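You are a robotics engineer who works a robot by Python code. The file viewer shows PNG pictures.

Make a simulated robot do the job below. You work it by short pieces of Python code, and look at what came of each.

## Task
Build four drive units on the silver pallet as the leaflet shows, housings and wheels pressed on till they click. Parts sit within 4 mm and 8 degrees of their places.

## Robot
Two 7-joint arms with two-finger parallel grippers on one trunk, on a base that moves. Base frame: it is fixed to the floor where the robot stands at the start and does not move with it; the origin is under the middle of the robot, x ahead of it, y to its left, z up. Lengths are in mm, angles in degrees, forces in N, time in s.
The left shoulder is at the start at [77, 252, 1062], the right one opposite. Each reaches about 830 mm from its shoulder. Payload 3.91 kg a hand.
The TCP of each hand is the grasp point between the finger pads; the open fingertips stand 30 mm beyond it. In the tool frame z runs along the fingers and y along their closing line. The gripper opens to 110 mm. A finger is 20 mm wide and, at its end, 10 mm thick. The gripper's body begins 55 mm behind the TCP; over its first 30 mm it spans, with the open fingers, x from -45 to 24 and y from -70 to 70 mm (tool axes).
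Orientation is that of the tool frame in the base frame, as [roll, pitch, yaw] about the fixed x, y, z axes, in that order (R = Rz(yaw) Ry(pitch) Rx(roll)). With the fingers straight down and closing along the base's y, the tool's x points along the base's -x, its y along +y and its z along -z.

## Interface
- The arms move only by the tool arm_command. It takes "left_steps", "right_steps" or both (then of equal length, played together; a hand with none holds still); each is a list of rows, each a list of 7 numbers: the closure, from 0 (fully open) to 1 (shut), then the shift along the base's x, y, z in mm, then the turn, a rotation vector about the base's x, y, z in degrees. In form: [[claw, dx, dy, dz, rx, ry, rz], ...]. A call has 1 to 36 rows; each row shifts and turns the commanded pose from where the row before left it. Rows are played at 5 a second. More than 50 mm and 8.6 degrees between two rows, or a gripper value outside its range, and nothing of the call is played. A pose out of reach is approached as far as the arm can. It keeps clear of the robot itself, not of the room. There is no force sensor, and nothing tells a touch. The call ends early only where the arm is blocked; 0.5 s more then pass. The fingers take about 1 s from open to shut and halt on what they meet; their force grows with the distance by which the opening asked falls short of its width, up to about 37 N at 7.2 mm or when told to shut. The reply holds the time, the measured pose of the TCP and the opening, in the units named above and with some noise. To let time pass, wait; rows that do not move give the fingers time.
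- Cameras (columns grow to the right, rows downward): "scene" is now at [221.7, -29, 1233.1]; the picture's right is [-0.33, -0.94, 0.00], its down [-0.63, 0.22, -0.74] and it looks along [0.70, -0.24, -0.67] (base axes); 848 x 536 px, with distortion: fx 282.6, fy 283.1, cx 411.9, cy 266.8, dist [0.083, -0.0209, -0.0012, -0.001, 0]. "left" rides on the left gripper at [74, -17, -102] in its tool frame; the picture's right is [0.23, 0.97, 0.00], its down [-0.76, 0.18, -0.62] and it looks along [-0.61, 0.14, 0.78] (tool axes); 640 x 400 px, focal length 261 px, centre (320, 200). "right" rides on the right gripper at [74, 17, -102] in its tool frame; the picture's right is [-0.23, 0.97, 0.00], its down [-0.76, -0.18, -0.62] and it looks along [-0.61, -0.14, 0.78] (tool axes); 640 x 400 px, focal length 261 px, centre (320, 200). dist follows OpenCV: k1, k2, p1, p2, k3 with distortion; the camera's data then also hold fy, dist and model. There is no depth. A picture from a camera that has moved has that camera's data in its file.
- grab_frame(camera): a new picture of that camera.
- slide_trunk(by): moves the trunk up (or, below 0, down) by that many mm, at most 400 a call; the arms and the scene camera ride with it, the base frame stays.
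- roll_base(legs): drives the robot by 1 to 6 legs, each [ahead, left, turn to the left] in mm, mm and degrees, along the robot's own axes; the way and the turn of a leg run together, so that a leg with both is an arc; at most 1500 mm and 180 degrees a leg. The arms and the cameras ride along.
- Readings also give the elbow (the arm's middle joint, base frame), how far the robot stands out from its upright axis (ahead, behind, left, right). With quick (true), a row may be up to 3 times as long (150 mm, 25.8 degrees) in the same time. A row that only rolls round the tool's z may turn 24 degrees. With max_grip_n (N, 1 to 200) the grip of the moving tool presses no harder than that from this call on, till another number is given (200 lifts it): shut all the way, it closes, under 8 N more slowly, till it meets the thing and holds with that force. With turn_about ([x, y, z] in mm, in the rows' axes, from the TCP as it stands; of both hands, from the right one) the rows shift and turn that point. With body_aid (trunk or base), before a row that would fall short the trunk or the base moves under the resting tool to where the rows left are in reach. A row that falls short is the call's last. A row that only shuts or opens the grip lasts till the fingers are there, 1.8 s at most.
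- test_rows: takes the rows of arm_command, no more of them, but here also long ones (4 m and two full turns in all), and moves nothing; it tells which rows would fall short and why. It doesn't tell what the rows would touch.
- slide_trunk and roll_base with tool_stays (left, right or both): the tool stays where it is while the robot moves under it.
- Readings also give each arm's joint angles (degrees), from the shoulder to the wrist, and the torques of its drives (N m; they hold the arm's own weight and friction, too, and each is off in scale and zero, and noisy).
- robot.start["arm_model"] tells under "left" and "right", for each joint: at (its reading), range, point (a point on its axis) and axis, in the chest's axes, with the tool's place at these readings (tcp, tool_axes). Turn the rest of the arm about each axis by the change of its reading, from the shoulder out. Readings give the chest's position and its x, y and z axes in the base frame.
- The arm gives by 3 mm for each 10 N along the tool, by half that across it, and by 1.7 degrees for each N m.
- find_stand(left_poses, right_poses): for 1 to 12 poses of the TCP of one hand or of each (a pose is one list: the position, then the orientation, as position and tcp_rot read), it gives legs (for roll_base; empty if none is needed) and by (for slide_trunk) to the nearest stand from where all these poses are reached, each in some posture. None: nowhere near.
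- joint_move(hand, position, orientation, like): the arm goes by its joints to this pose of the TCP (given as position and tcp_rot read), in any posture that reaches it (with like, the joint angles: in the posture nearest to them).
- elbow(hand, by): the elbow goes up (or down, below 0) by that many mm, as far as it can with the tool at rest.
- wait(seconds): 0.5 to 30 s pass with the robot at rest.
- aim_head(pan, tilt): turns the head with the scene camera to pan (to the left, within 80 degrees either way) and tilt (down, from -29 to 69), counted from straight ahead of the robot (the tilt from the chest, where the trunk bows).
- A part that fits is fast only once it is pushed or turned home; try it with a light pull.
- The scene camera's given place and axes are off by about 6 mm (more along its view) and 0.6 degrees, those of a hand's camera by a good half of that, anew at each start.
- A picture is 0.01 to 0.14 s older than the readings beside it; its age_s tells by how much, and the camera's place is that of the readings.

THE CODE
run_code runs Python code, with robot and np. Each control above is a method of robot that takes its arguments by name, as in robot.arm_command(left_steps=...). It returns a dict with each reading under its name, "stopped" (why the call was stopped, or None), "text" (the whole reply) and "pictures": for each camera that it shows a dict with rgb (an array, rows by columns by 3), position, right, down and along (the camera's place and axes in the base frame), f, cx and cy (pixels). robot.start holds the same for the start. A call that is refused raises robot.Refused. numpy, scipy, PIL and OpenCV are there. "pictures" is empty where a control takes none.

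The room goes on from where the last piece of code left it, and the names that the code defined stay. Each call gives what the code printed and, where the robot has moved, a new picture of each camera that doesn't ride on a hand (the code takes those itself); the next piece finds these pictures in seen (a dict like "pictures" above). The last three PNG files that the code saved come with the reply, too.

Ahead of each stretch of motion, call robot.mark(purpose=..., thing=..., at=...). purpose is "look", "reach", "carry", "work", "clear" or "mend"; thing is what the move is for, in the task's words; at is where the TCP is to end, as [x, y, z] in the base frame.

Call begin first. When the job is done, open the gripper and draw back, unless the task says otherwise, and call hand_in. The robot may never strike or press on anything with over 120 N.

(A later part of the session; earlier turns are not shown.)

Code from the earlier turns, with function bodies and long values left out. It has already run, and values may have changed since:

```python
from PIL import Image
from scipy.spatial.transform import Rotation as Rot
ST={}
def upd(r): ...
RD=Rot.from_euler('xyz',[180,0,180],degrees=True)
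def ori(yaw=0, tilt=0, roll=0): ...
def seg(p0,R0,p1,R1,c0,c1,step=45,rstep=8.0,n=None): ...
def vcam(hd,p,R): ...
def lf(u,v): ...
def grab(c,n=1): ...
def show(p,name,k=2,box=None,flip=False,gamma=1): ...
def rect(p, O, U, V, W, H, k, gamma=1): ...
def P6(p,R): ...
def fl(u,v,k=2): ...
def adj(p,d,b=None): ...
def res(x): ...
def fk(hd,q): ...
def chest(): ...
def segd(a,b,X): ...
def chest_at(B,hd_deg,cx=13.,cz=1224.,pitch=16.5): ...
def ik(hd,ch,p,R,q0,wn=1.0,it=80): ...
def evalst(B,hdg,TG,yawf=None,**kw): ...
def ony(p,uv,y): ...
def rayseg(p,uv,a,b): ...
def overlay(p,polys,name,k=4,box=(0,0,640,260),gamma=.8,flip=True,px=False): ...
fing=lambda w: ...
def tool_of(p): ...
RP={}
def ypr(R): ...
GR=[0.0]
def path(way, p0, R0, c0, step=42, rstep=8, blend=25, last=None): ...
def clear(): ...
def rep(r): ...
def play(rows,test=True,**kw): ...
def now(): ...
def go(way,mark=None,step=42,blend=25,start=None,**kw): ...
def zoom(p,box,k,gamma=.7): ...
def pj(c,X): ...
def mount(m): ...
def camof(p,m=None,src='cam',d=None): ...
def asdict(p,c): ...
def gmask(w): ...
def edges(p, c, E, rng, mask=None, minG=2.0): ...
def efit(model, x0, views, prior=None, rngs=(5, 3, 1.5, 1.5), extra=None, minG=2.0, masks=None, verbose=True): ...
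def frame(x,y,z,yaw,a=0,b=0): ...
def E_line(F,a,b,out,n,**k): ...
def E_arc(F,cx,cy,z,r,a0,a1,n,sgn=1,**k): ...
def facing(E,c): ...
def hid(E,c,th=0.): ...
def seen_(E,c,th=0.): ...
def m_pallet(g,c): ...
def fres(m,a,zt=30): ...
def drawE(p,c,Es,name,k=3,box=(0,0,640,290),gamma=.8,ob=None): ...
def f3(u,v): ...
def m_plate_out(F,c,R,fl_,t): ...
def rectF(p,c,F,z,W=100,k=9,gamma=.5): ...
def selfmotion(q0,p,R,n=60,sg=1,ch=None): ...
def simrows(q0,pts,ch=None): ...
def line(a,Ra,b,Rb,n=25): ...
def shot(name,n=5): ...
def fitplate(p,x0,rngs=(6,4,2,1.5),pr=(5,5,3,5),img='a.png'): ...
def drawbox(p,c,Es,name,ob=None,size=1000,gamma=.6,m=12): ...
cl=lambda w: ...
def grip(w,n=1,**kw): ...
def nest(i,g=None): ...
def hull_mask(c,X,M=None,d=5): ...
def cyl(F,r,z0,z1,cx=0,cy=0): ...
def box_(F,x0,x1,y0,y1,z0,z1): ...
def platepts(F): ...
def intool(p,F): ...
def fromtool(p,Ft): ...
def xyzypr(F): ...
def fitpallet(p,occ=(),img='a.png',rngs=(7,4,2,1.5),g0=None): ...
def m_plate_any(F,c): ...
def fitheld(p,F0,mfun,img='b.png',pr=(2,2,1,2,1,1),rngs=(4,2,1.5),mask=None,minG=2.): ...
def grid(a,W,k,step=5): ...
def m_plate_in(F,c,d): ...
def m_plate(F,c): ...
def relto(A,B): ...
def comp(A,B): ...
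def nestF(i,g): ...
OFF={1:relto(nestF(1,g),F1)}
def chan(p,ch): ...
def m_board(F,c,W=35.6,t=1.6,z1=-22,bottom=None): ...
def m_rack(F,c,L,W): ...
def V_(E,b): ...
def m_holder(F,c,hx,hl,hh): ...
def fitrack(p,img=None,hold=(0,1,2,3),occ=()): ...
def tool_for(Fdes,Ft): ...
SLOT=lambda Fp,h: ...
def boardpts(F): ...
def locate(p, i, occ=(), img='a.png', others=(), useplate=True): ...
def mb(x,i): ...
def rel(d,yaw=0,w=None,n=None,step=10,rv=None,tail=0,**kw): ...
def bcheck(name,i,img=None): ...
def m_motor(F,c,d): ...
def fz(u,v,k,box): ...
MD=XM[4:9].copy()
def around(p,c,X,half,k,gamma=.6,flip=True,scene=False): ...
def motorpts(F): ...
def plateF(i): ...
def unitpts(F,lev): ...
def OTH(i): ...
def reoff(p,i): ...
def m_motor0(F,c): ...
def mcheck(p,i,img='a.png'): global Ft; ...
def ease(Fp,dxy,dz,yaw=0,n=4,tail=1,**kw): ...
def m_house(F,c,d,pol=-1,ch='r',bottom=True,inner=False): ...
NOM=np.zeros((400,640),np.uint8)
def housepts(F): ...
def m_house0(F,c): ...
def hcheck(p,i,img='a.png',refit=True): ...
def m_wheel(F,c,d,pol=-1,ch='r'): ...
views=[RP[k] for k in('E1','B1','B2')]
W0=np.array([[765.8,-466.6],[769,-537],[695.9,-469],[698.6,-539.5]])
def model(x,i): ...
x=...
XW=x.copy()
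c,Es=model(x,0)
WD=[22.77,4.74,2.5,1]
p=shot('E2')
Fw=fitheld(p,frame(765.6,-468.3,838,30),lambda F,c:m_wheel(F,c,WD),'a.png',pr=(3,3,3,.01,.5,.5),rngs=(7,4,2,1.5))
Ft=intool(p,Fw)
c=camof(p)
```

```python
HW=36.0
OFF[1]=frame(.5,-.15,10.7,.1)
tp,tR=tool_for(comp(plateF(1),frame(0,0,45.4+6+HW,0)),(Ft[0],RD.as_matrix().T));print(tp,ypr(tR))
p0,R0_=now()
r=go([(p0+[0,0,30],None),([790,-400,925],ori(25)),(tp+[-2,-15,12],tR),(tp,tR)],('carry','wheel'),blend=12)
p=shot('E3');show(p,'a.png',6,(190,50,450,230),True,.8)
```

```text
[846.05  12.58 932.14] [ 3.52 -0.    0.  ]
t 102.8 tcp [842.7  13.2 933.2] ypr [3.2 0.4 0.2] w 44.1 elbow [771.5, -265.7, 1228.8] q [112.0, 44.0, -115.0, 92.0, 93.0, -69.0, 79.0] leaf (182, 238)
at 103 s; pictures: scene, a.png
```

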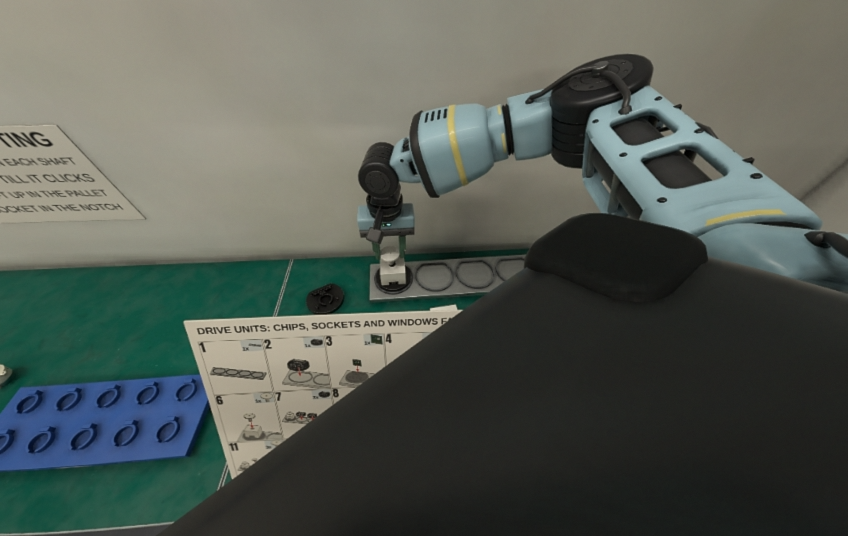

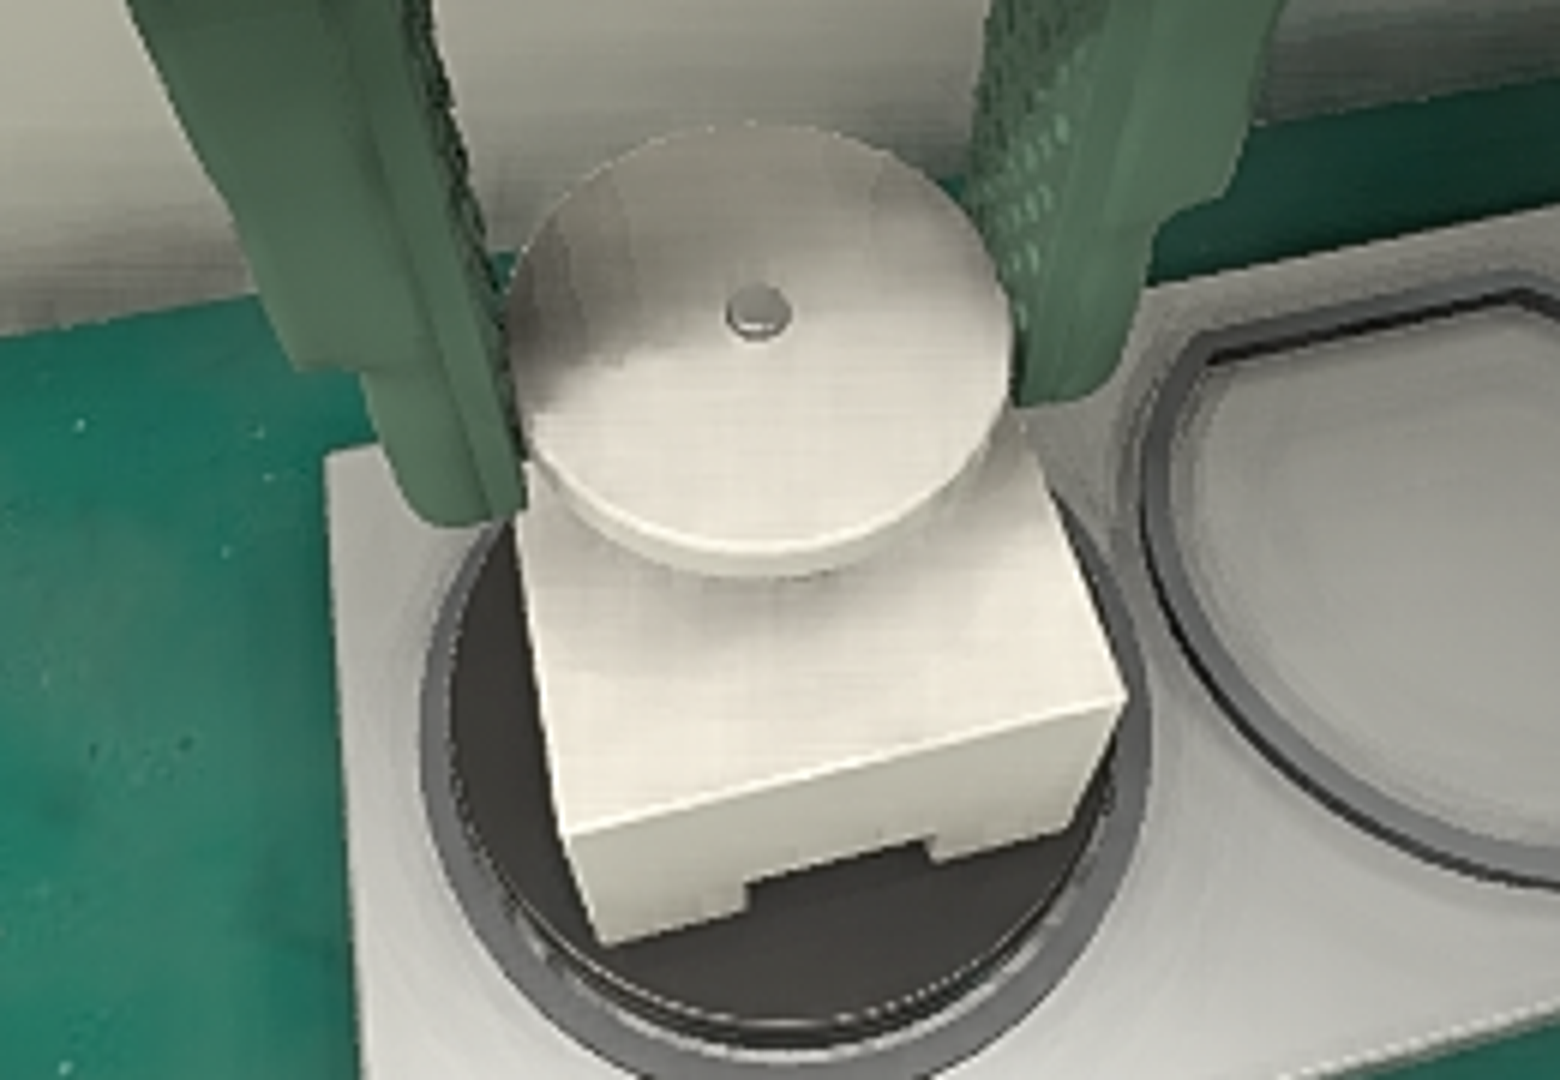

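```python
def wheelpts(F): return np.vstack([cyl(F,23.3,-5,0),cyl(F,7.3,-HW,0)])
def m_wheel0(F,c): return m_wheel(F,c,WD,0,'y')+[E_arc(F,0,0,.3,2.75,0,360,12,pol=1,ch='y',wt=.7)]
def wcheck(p,i,img='a.png',refit=True):
    F0=fromtool(p,Ft);Fw=F0
    if refit:
        Fw=fitheld(p,F0,m_wheel0,None,pr=(.7,.5,.5,.01,1.5,1.5),rngs=(1.5,1.2,1.2),mask=NOM);print(' moved in hand',xyzypr(relto(F0,Fw)))
    Fp=locate(p,i,[wheelpts(Fw)]+OTH(i),img=None,others=OTH(i)+[wheelpts(Fw)],useplate=False)
    c=camof(p);M=hull_mask(c,wheelpts(Fw),gmask(p['w']))
    Fh=fitheld(p,comp(Fp,frame(0,0,45.2,0)),m_house0,None,pr=(1.5,1.5,.4,2,.15,.15),rngs=(3,2,1.5),mask=M)
    print(' housing in plate frame',xyzypr(relto(Fp,Fh)))
    for F in(F0,Fw):
        e=xyzypr(relto(Fh,comp(F,frame(0,0,-HW,0))));print('stem foot in housing frame',e)
    if img: drawE(p,c,m_house0(Fh,c)+m_wheel0(Fw,c),img,6,(220,50,420,230),.9)
    print('torque',ST['right_joint torques'])
    return Fh,e
# in-hand pose from the grasp picture, whole rim
Fw=fitheld(RP['E2'],Fw,lambda F,c:m_wheel(F,c,WD),None,pr=(3,3,3,.01,3,3),rngs=(2,1.5),mask=NOM);print(xyzypr(intool(RP['E2'],Fw)))
Fh,e=wcheck(RP['E3'],1)
S=grab('scene',8);show(S,'b.png',16,(365,240,425,300),False,.6)
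```

```text
n [69] med 0.12 in 0.97
part [ 767.81 -468.89  835.24   30.     -0.25    1.24] [0.22 0.11 0.44 0.01 0.67 0.63]
[   0.55   -0.28   20.1  -179.95    0.46 -178.74]
n [78] med 0.17 in 0.92
part [842.66  15.67 912.62   3.14  -0.56   1.34] [0.19 0.09 0.32 0.01 0.55 0.62]
 moved in hand [ 0.24  0.06 -0.06  0.   -0.15  0.88]
n [274] med 0.08 in 0.97
 pallet [ 850.9  -146.14  813.82    3.28   -0.13   -0.02] [0.23 0.12 0.19 0.04 0.05 0.1 ]
n [68] med 0.05 in 1.00
part [845.2   12.67 869.7    3.45  -0.     0.  ] [0.12 0.1  0.29 0.25 0.13 0.14]
 housing in plate frame [-0.06  0.51 45.18  0.07 -0.    0.  ]
stem foot in housing frame [-2.33  3.37  6.98 -0.31 -0.41  0.45]
stem foot in housing frame [-1.99  3.98  6.94 -0.31 -0.56  1.34]
torque [18.03, -0.24, 7.88, -0.77, -0.01, 0.22, 0.05]
at 103 s; pictures: a.png, b.png
```

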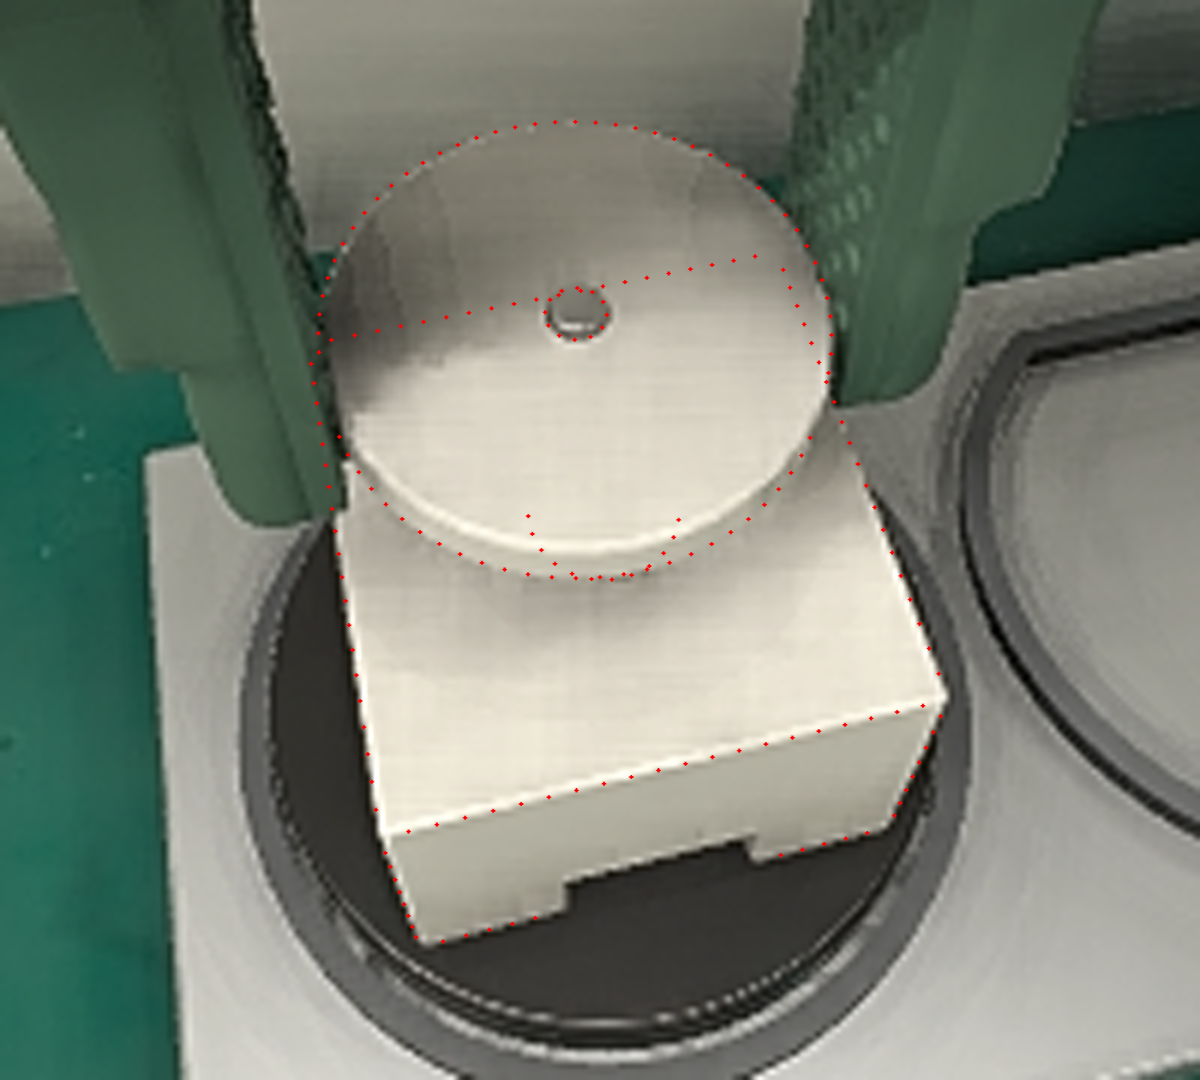

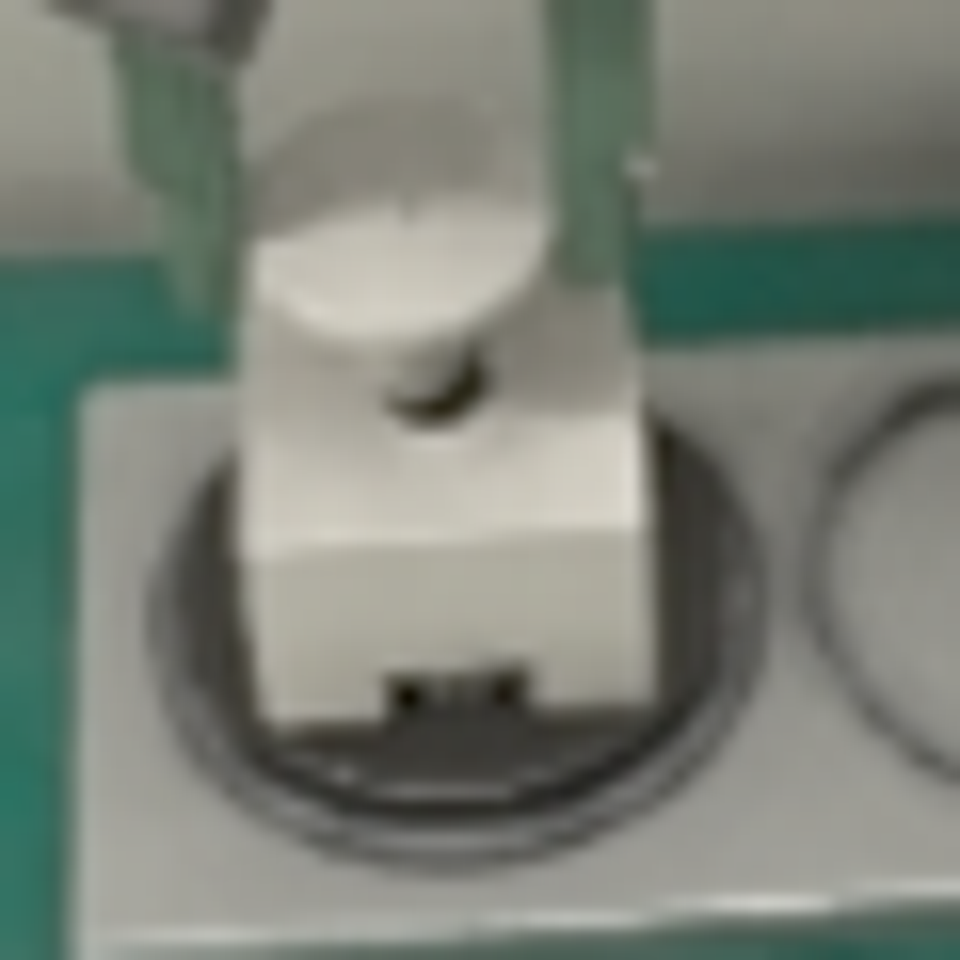

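```python
def servo(p,Fcur,Fdes,n=4,tail=1,split=True,**kw):
    t,R=tool_of(p);D=Fdes[1]@Fcur[1].T;t2=Fdes[0]+D@(t-Fcur[0]);d=t2-t;rv=Rot.from_matrix(D).as_rotvec(degrees=True)
    fl=[.65,.35]+[0]*(n-2);fz=[.1,.15]+[.75/(n-2)]*(n-2)
    rows=[[GR[0],d[0]*a,d[1]*a,d[2]*b,*(rv*a)] for a,b in zip(fl,fz)]+[[GR[0],0,0,0,0,0,0]]*tail
    print('servo',d,rv);return play([[float(v) for v in r] for r in rows],**kw)
p=RP['E3'];Fw=frame(842.7,15.65,912.55,3.14,-.5,1.35);Ft=intool(p,Fw)
Fh0=frame(*Fh[0],3.14)
r=servo(p,Fw,comp(Fh0,frame(0,0,HW+.5,0)))
p=shot('E4');Fh,e=wcheck(p,1,None)
```

```text
servo [ 2.65 -2.5  -6.37] [-1.38  0.43 -0.01]
t 103.9 tcp [845.8   8.6 926.5] ypr [ 3.3  0.1 -1.2] w 44.1 elbow [773.9, -267.7, 1230.6] q [111.0, 44.0, -115.0, 90.0, 93.0, -70.0, 78.0] leaf (180, 238)  
n [80] med 0.14 in 0.93
part [846.82   9.11 906.29   3.28  -0.38   0.11] [0.18 0.09 0.31 0.01 0.55 0.6 ]
 moved in hand [-0.06 -0.    0.01  0.   -0.26  0.06]
n [276] med 0.08 in 0.98
 pallet [ 851.33 -146.75  813.97    3.39    0.01   -0.05] [0.21 0.11 0.17 0.04 0.04 0.1 ]
n [66] med 0.08 in 1.00
part [845.35  11.83 869.81   3.56   0.    -0.01] [0.11 0.09 0.28 0.24 0.13 0.14]
 housing in plate frame [-0.04  0.3  45.15  0.07  0.   -0.01]
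stem foot in housing frame [ 1.44 -2.78  0.47 -0.28 -0.13  0.06]
stem foot in housing frame [ 1.54 -2.74  0.48 -0.28 -0.38  0.12]
torque [18.23, -0.6, 7.82, -0.87, 0.0, 0.16, 0.13]
at 104 s; pictures: scene
```

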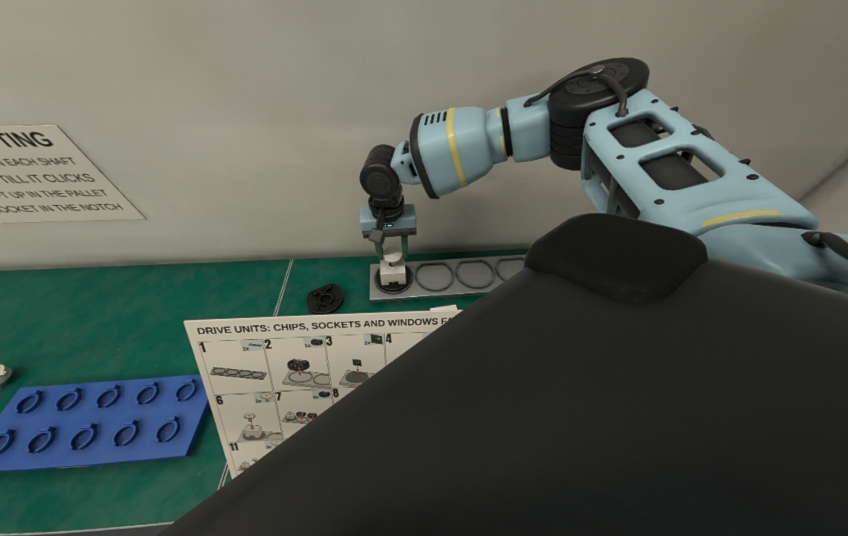

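```python
d=Fh[1]@[-1.5,2.6,0]
r=rel(d,n=2,tail=1)
p=shot('E5');Fh,e=wcheck(p,1,None)
```

```text
t 104.6 tcp [844.4  10.  927.1] ypr [ 3.3  0.1 -1.2] w 44.1 elbow [774.2, -265.8, 1229.1] q [111.0, 44.0, -115.0, 91.0, 93.0, -70.0, 78.0] leaf (180, 238)  
n [77] med 0.14 in 0.94
part [845.22   9.5  907.46   3.28  -0.1    0.18] [0.18 0.1  0.32 0.01 0.55 0.6 ]
 moved in hand [-0.07 -0.03  0.03  0.   -0.02  0.12]
n [275] med 0.08 in 0.98
 pallet [ 850.99 -147.6   814.25    3.38    0.01   -0.07] [0.21 0.11 0.18 0.04 0.04 0.1 ]
n [67] med 0.10 in 1.00
part [845.09  11.   870.15   3.56   0.02  -0.01] [0.12 0.09 0.28 0.25 0.13 0.14]
 housing in plate frame [-0.01  0.31 45.2   0.09  0.02 -0.01]
stem foot in housing frame [ 0.16 -1.45  1.28 -0.29 -0.1   0.06]
stem foot in housing frame [ 0.1  -1.4   1.31 -0.29 -0.12  0.18]
torque [18.72, -0.87, 7.97, -0.88, 0.07, 0.04, 0.11]
at 105 s; pictures: scene
```

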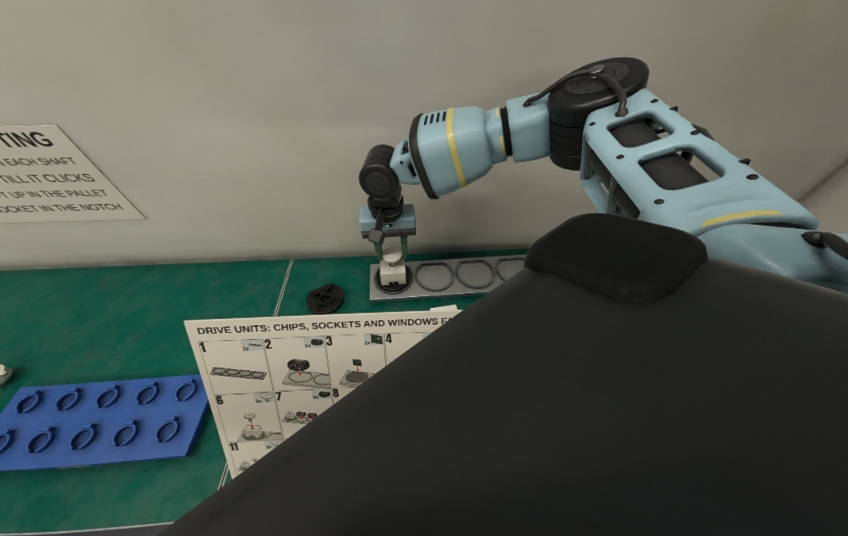

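```python
r=ease(Fh,[0,1.1],-6,n=4)
p=shot('E6');Fh,e=wcheck(p,1,None)
```

```text
t 105.9 tcp [845.1  11.8 920.3] ypr [ 3.3  0.1 -1.2] w 44.1 elbow [774.0, -260.3, 1226.2] q [110.0, 43.0, -115.0, 90.0, 93.0, -69.0, 78.0] leaf (178, 235)  
n [81] med 0.14 in 0.95
part [845.03  13.13 900.64   3.37  -0.52   0.15] [0.18 0.09 0.32 0.01 0.56 0.6 ]
 moved in hand [-0.06 -0.04  0.    0.   -0.27  0.05]
n [272] med 0.09 in 0.97
 pallet [ 851.2  -145.45  813.69    3.49   -0.02    0.01] [0.2  0.11 0.17 0.04 0.04 0.1 ]
n [66] med 0.09 in 1.00
part [845.    13.15 869.49   3.63  -0.03  -0.  ] [0.12 0.1  0.27 0.24 0.13 0.14]
 housing in plate frame [-0.01  0.32 45.1   0.04 -0.03 -0.  ]
stem foot in housing frame [ 0.25  0.08 -4.85 -0.25 -0.22  0.1 ]
stem foot in housing frame [ 0.35  0.08 -4.84 -0.25 -0.49  0.16]
torque [18.14, -0.7, 7.84, -1.13, 0.01, 0.17, 0.09]
at 106 s; pictures: scene
```

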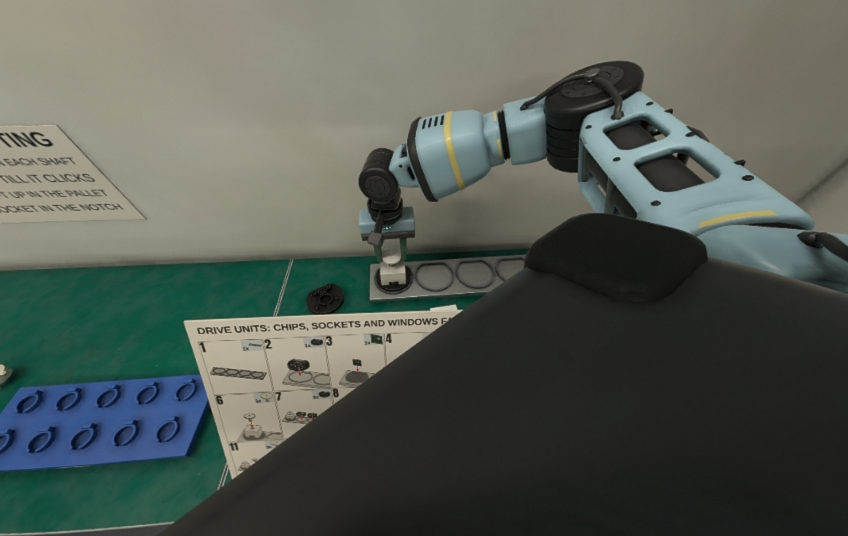

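```python
robot.mark(purpose='work',thing='wheel',at=[845,12,911])
r=rel([-.2,0,-9],n=4,tail=1)
p=shot('E7');Fh,e=wcheck(p,1,'a.png')
```

```text
t 107.2 tcp [845.4  11.7 913. ] ypr [ 3.3  0.1 -1.2] w 44.1 elbow [772.9, -262.7, 1218.3] q [109.0, 43.0, -115.0, 89.0, 92.0, -68.0, 78.0] leaf (176, 232)  
n [80] med 0.14 in 0.94
part [845.35  13.16 891.46   3.31  -0.11  -0.14] [0.18 0.09 0.33 0.01 0.52 0.59]
 moved in hand [-0.05 -0.08 -0.1   0.   -0.08 -0.23]
n [261] med 0.07 in 0.96
 pallet [ 851.29 -145.41  813.16    3.38    0.     -0.14] [0.19 0.11 0.17 0.04 0.04 0.1 ]
n [62] med 0.09 in 1.00
part [845.26  13.23 869.01   3.64   0.05  -0.01] [0.12 0.11 0.27 0.25 0.13 0.14]
 housing in plate frame [-0.12  0.35 45.15  0.16  0.05 -0.01]
stem foot in housing frame [  0.18   0.06 -13.45  -0.33  -0.08   0.1 ]
stem foot in housing frame [  0.17  -0.16 -13.54  -0.33  -0.16  -0.13]
torque [17.25, -0.52, 7.31, -1.02, 0.06, 0.16, 0.09]
at 107 s; pictures: scene, a.png
```

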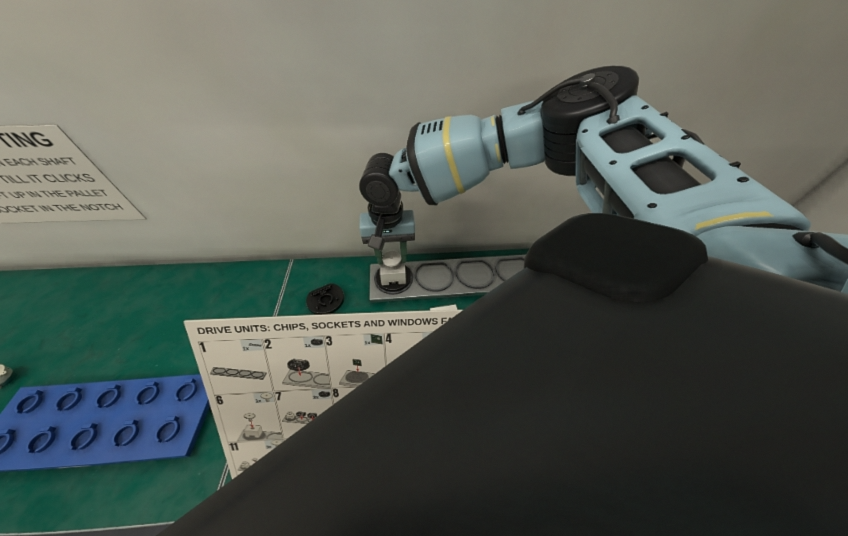

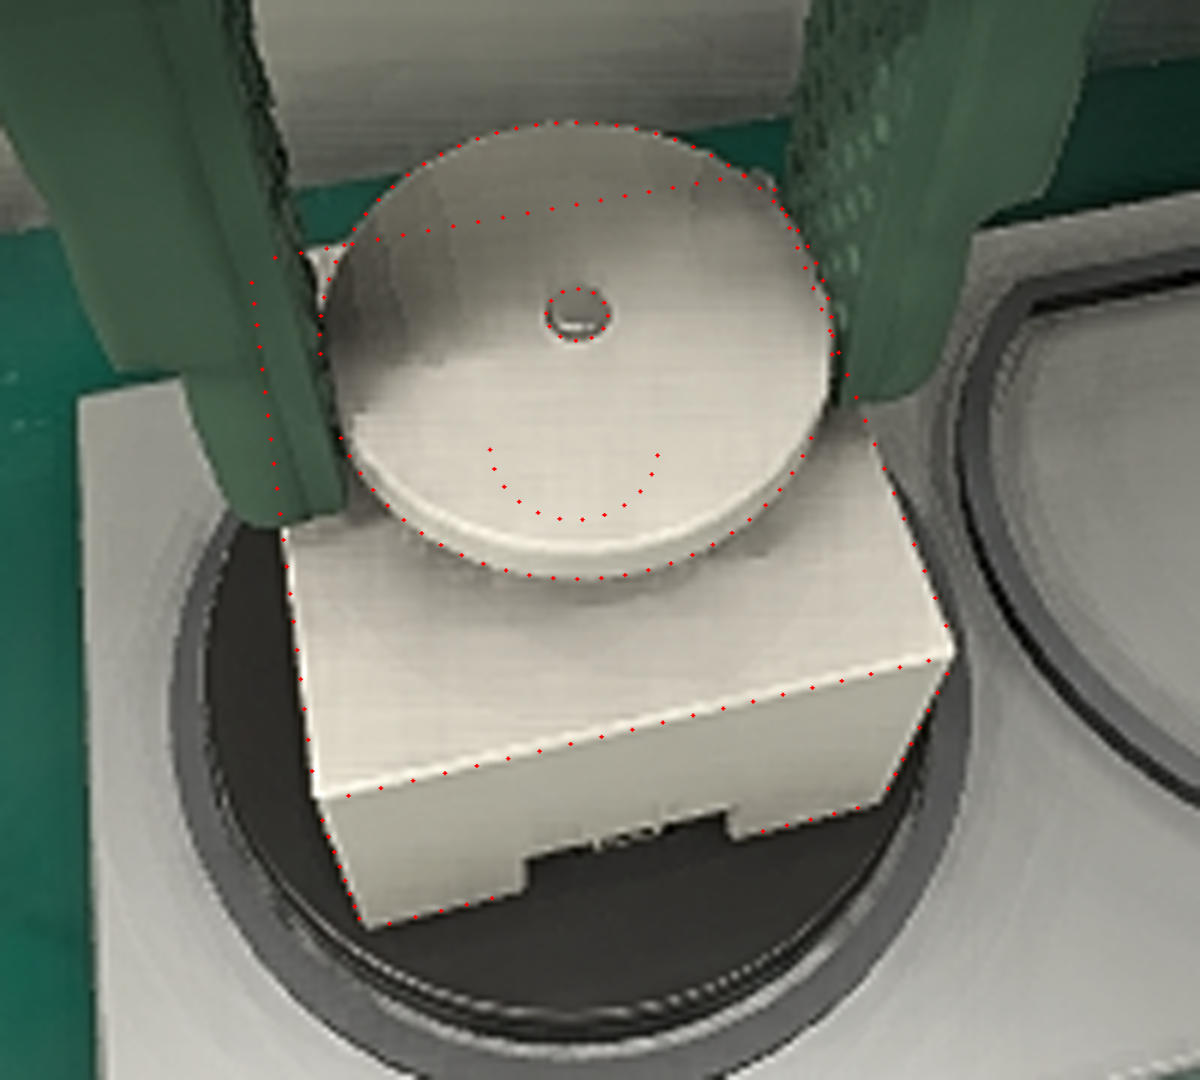

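```python
r=rel([0,0,-14],n=4,tail=1)
p=shot('E8',8);Fh,e=wcheck(p,1,None);S8=grab('scene',12)
```

```text
t 108.4 tcp [846.5  13.  911.8] ypr [ 3.2  0.2 -1.5] w 44.1 elbow [773.7, -251.3, 1222.6] q [109.0, 42.0, -116.0, 88.0, 93.0, -68.0, 78.0] leaf (177, 232)  
n [80] med 0.14 in 0.95
part [846.55  13.25 891.32   3.19   0.12  -0.72] [0.18 0.09 0.32 0.01 0.51 0.59]
 moved in hand [ 0.   -0.08 -0.08  0.    0.36 -0.59]
n [265] med 0.07 in 0.97
 pallet [ 851.86 -146.54  814.29    3.38   -0.06   -0.11] [0.18 0.1  0.17 0.04 0.04 0.09]
n [62] med 0.08 in 1.00
part [845.87  12.35 870.01   3.63   0.01  -0.01] [0.12 0.1  0.27 0.24 0.13 0.14]
 housing in plate frame [-0.07  0.61 45.02  0.14  0.01 -0.01]
stem foot in housing frame [  0.89   0.85 -14.6   -0.44  -0.25  -0.13]
stem foot in housing frame [  0.66   0.4  -14.68  -0.44   0.11  -0.72]
torque [6.85, -2.43, 1.77, -0.48, 0.17, 1.64, 0.06]
at 108 s; pictures: scene
```

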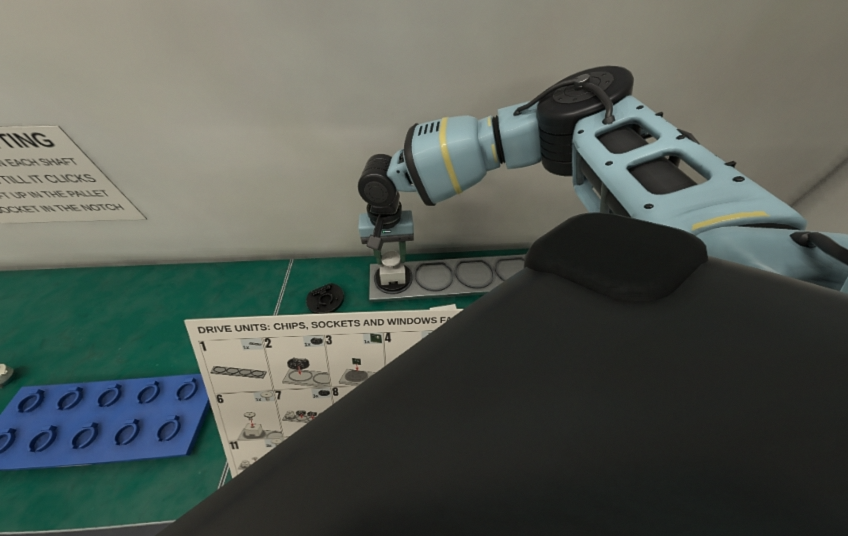

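```python
import inspect
t0,R0=now();print(t0,ST['right_joint torques'])
robot.mark(purpose='work',thing='wheel of unit 1 (light pull check)',at=[float(t0[0]),float(t0[1]),float(t0[2]+3)])
r=rel([0,0,15.0],n=5,tail=1)
p=shot('E9');Fh,e=wcheck(p,1,img=None,refit=False)
a=np.hstack([zoom(RP[n],(230,40,410,240),4,.6)[::-1,::-1] for n in('E7','E9')]);Image.fromarray(np.ascontiguousarray(a)).save('a.png')
print(tool_of(RP['E7'])[0],tool_of(RP['E8'])[0],tool_of(p)[0])
```

```text
[846.93  14.01 911.23] [6.85, -2.43, 1.77, -0.48, 0.17, 1.64, 0.06]
t 109.8 tcp [845.9  13.  913.6] ypr [ 3.3  0.1 -1.2] w 44.1 elbow [775.2, -255.5, 1223.5] q [110.0, 42.0, -116.0, 89.0, 93.0, -68.0, 78.0] leaf (176, 234)  
n [264] med 0.08 in 0.97
 pallet [ 851.28 -146.32  815.64    3.39    0.02    0.  ] [0.18 0.11 0.17 0.04 0.04 0.09]
n [62] med 0.08 in 1.00
part [844.84  12.69 871.45   3.16  -0.02  -0.02] [0.12 0.1  0.27 0.23 0.13 0.14]
 housing in plate frame [-0.49  0.75 45.11 -0.33 -0.02 -0.02]
stem foot in housing frame [  1.1    1.38 -13.17   0.14  -0.24   0.04]
stem foot in housing frame [  1.1    1.38 -13.17   0.14  -0.24   0.04]
torque [18.65, -0.88, 8.0, -1.15, 0.11, 0.21, 0.09]
[845.87  13.85 911.38] [846.93  14.01 911.23] [846.08  14.74 914.1 ]
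at 110 s; pictures: scene, a.png
```

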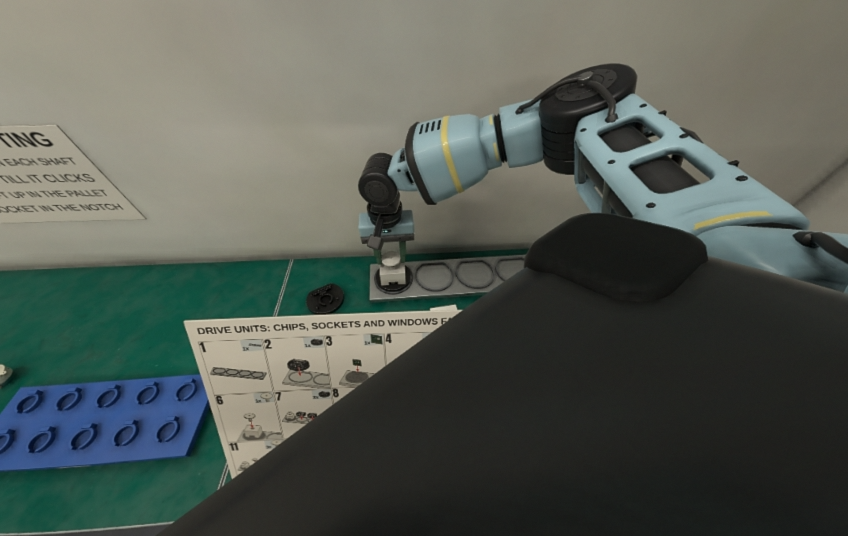

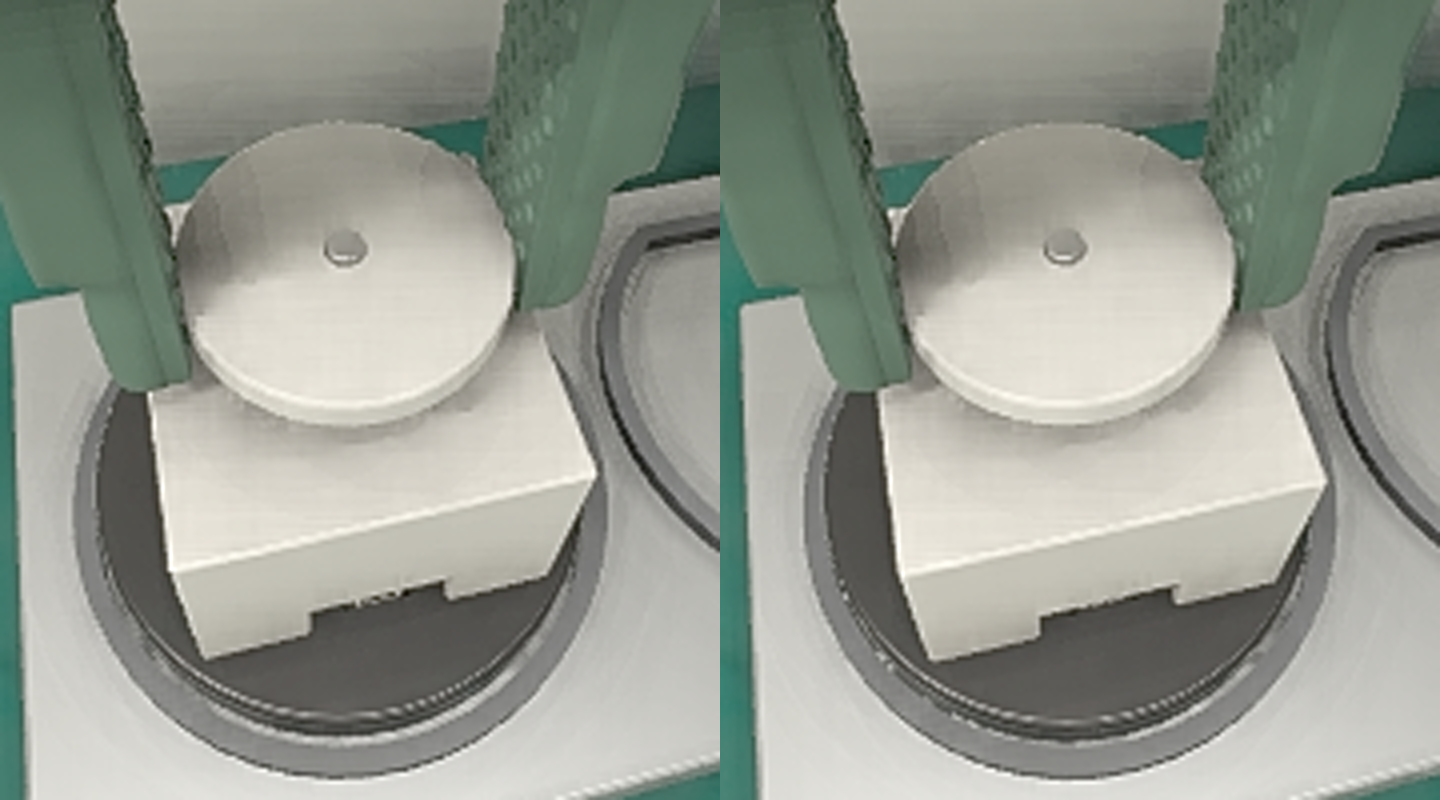

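```python
for n in ('E7','E8','E9'):
    p=RP[n];Fw=fromtool(p,Ft)
    Fp=locate(p,1,[wheelpts(Fw)]+OTH(1),img=None,others=OTH(1)+[wheelpts(Fw)],useplate=False)
    c=camof(p);M=hull_mask(c,wheelpts(Fw),gmask(p['w']))
    Fh=fitheld(p,comp(Fp,frame(0,0,45.2,0)),m_house0,None,pr=(1.5,1.5,4,2,.15,.15),rngs=(3,2,1.5),mask=M)
    Fw2=fitheld(p,Fw,m_wheel0,None,pr=(.7,.5,2,.01,1.5,1.5),rngs=(1.5,1.2,1.2),mask=NOM)
    print(n,'housing in plate',xyzypr(relto(Fp,Fh)),'\n  foot in plate',xyzypr(relto(Fp,comp(Fw,frame(0,0,-HW,0)))),'\n  wheel moved',xyzypr(relto(Fw,Fw2)))
a=np.vstack([zoom(RP[n],(280,70,350,105),20,.5)[::-1,::-1][100:560] for n in('E7','E8','E9')]);Image.fromarray(np.ascontiguousarray(a)).save('a.png')
```

```text
n [261] med 0.07 in 0.96
 pallet [ 851.29 -145.41  813.16    3.38    0.     -0.14] [0.19 0.11 0.17 0.04 0.04 0.1 ]
n [62] med 0.09 in 1.00
part [845.27  13.22 868.95   3.64   0.05  -0.01] [0.14 0.11 0.38 0.26 0.13 0.14]
n [80] med 0.14 in 0.93
part [845.43  13.14 891.31   3.31  -0.27  -0.2 ] [0.23 0.1  0.42 0.01 0.6  0.6 ]
E7 housing in plate [-0.11  0.35 45.09  0.15  0.05 -0.01] 
  foot in plate [ 0.04  0.41 31.7  -0.17 -0.03  0.09] 
  wheel moved [ 0.02 -0.11 -0.25  0.   -0.24 -0.29]
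n [265] med 0.07 in 0.97
 pallet [ 851.86 -146.54  814.29    3.38   -0.06   -0.11] [0.18 0.1  0.17 0.04 0.04 0.09]
n [62] med 0.06 in 1.00
part [845.91  12.33 869.84   3.6    0.02  -0.01] [0.13 0.11 0.36 0.24 0.13 0.14]
n [80] med 0.15 in 0.94
part [846.6   13.24 891.24   3.19   0.03  -0.74] [0.22 0.09 0.41 0.01 0.59 0.6 ]
E8 housing in plate [-0.03  0.59 44.86  0.12  0.02 -0.01] 
  foot in plate [ 0.81  1.46 30.42 -0.29 -0.24 -0.14] 
  wheel moved [ 0.05 -0.1  -0.17  0.    0.27 -0.6 ]
n [264] med 0.08 in 0.97
 pallet [ 851.28 -146.32  815.64    3.39    0.02    0.  ] [0.18 0.11 0.17 0.04 0.04 0.09]
n [62] med 0.08 in 1.00
part [844.87  12.68 871.37   3.15  -0.02  -0.02] [0.13 0.11 0.37 0.23 0.13 0.14]
n [79] med 0.16 in 0.95
part [845.75  14.04 894.16   3.3    0.13  -0.51] [0.23 0.09 0.42 0.01 0.59 0.61]
E9 housing in plate [-0.46  0.74 45.03 -0.34 -0.02 -0.02] 
  foot in plate [ 0.62  2.12 31.94 -0.19 -0.27  0.02] 
  wheel moved [ 0.04 -0.07 -0.12 -0.    0.39 -0.52]
at 110 s; pictures: a.png
```

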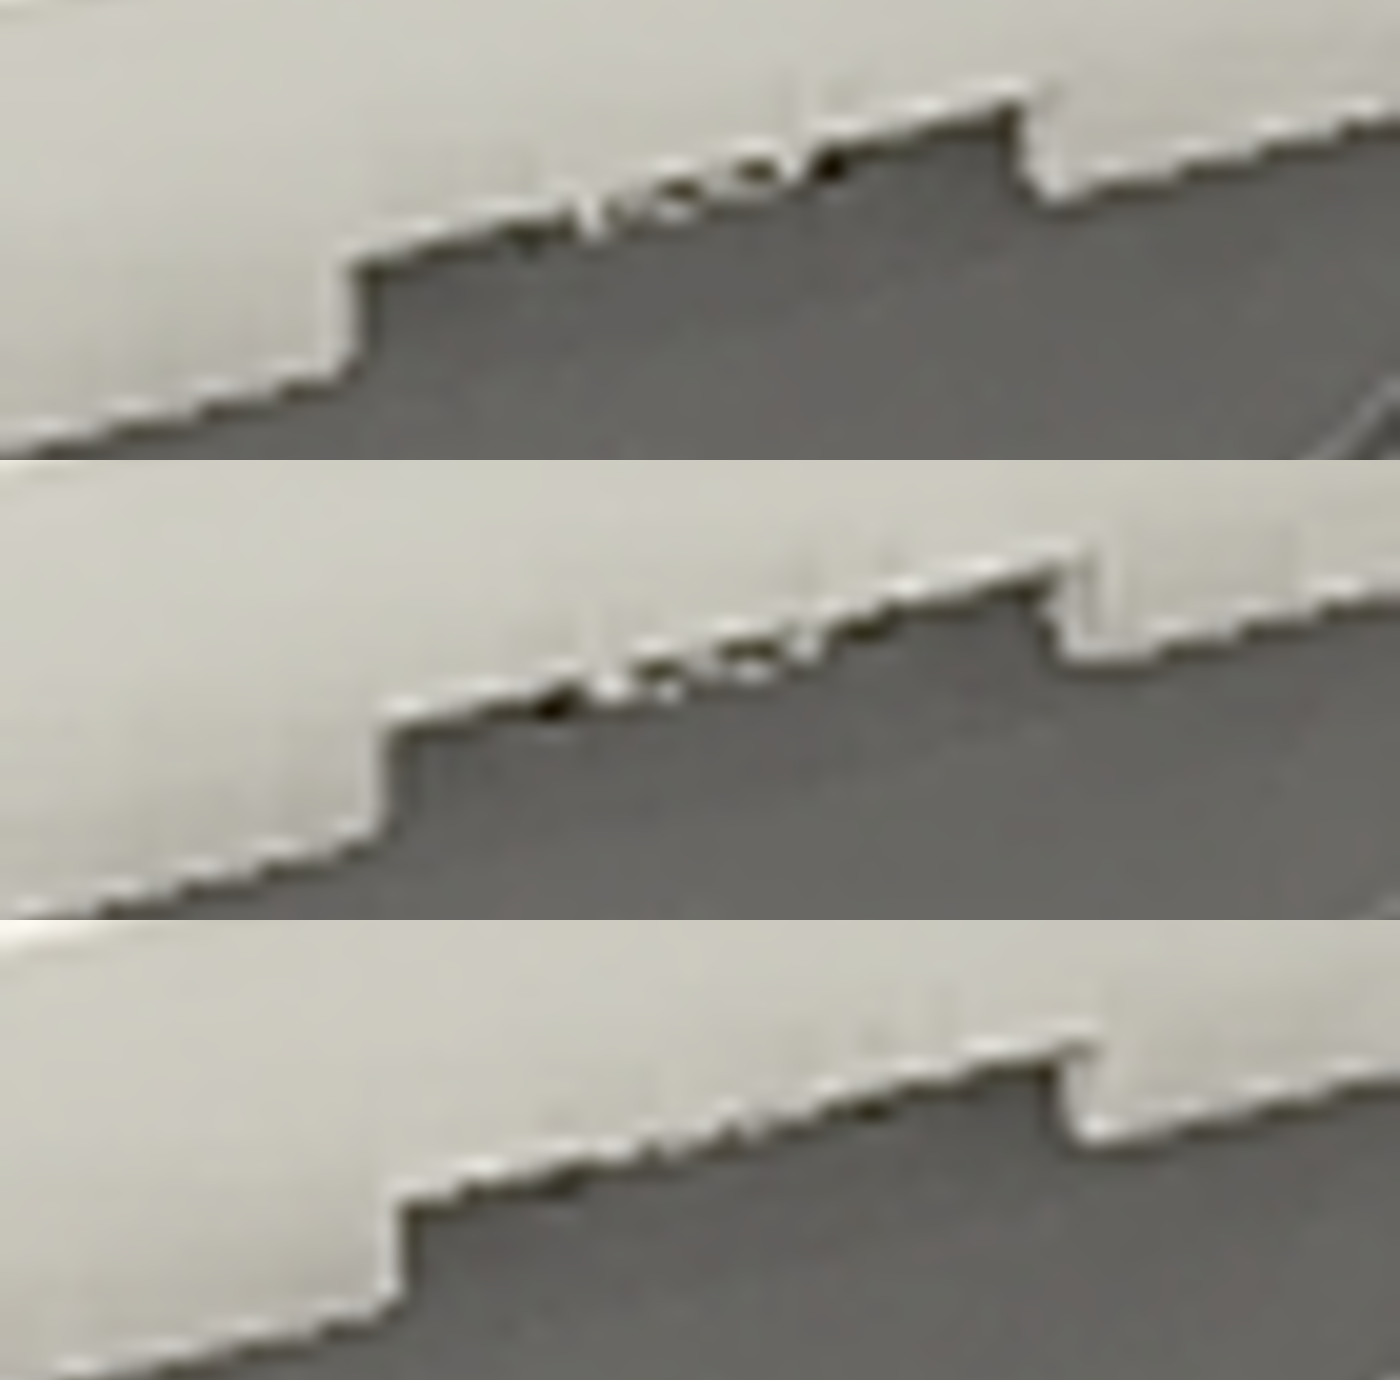

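```python
r=rel([0,-0.8,2.2],n=2,tail=1)
p=shot('E10');Fh,e=wcheck(p,1,img=None,refit=False)
a=np.vstack([zoom(RP[n],(280,70,350,105),20,.5)[::-1,::-1][100:560] for n in('E8','E9','E10')]);Image.fromarray(np.ascontiguousarray(a)).save('a.png')
S10=grab('scene',8)
a=np.hstack([zoom(s,(365,240,425,305),12,.7) for s in(S8,S10)]);Image.fromarray(np.ascontiguousarray(a)).save('b.png')
```

```text
t 110.4 tcp [846.2  11.2 914.1] ypr [ 3.3  0.1 -1.1] w 44.1 elbow [773.1, -260.8, 1222.9] q [110.0, 43.0, -116.0, 90.0, 93.0, -68.0, 78.0] leaf (177, 235)  
n [263] med 0.07 in 0.97
 pallet [ 851.66 -146.69  814.21    3.35   -0.07   -0.03] [0.19 0.11 0.18 0.04 0.04 0.1 ]
n [64] med 0.08 in 0.98
part [845.47  12.29 870.21   3.12   0.07  -0.01] [0.12 0.1  0.27 0.24 0.13 0.14]
 housing in plate frame [-0.33  0.71 45.3  -0.33  0.07 -0.01]
stem foot in housing frame [  0.99   0.2  -11.23   0.12  -0.3    0.21]
stem foot in housing frame [  0.99   0.2  -11.23   0.12  -0.3    0.21]
torque [19.05, 0.02, 8.01, -1.02, 0.07, 0.05, 0.05]
at 110 s; pictures: scene, a.png, b.png
```

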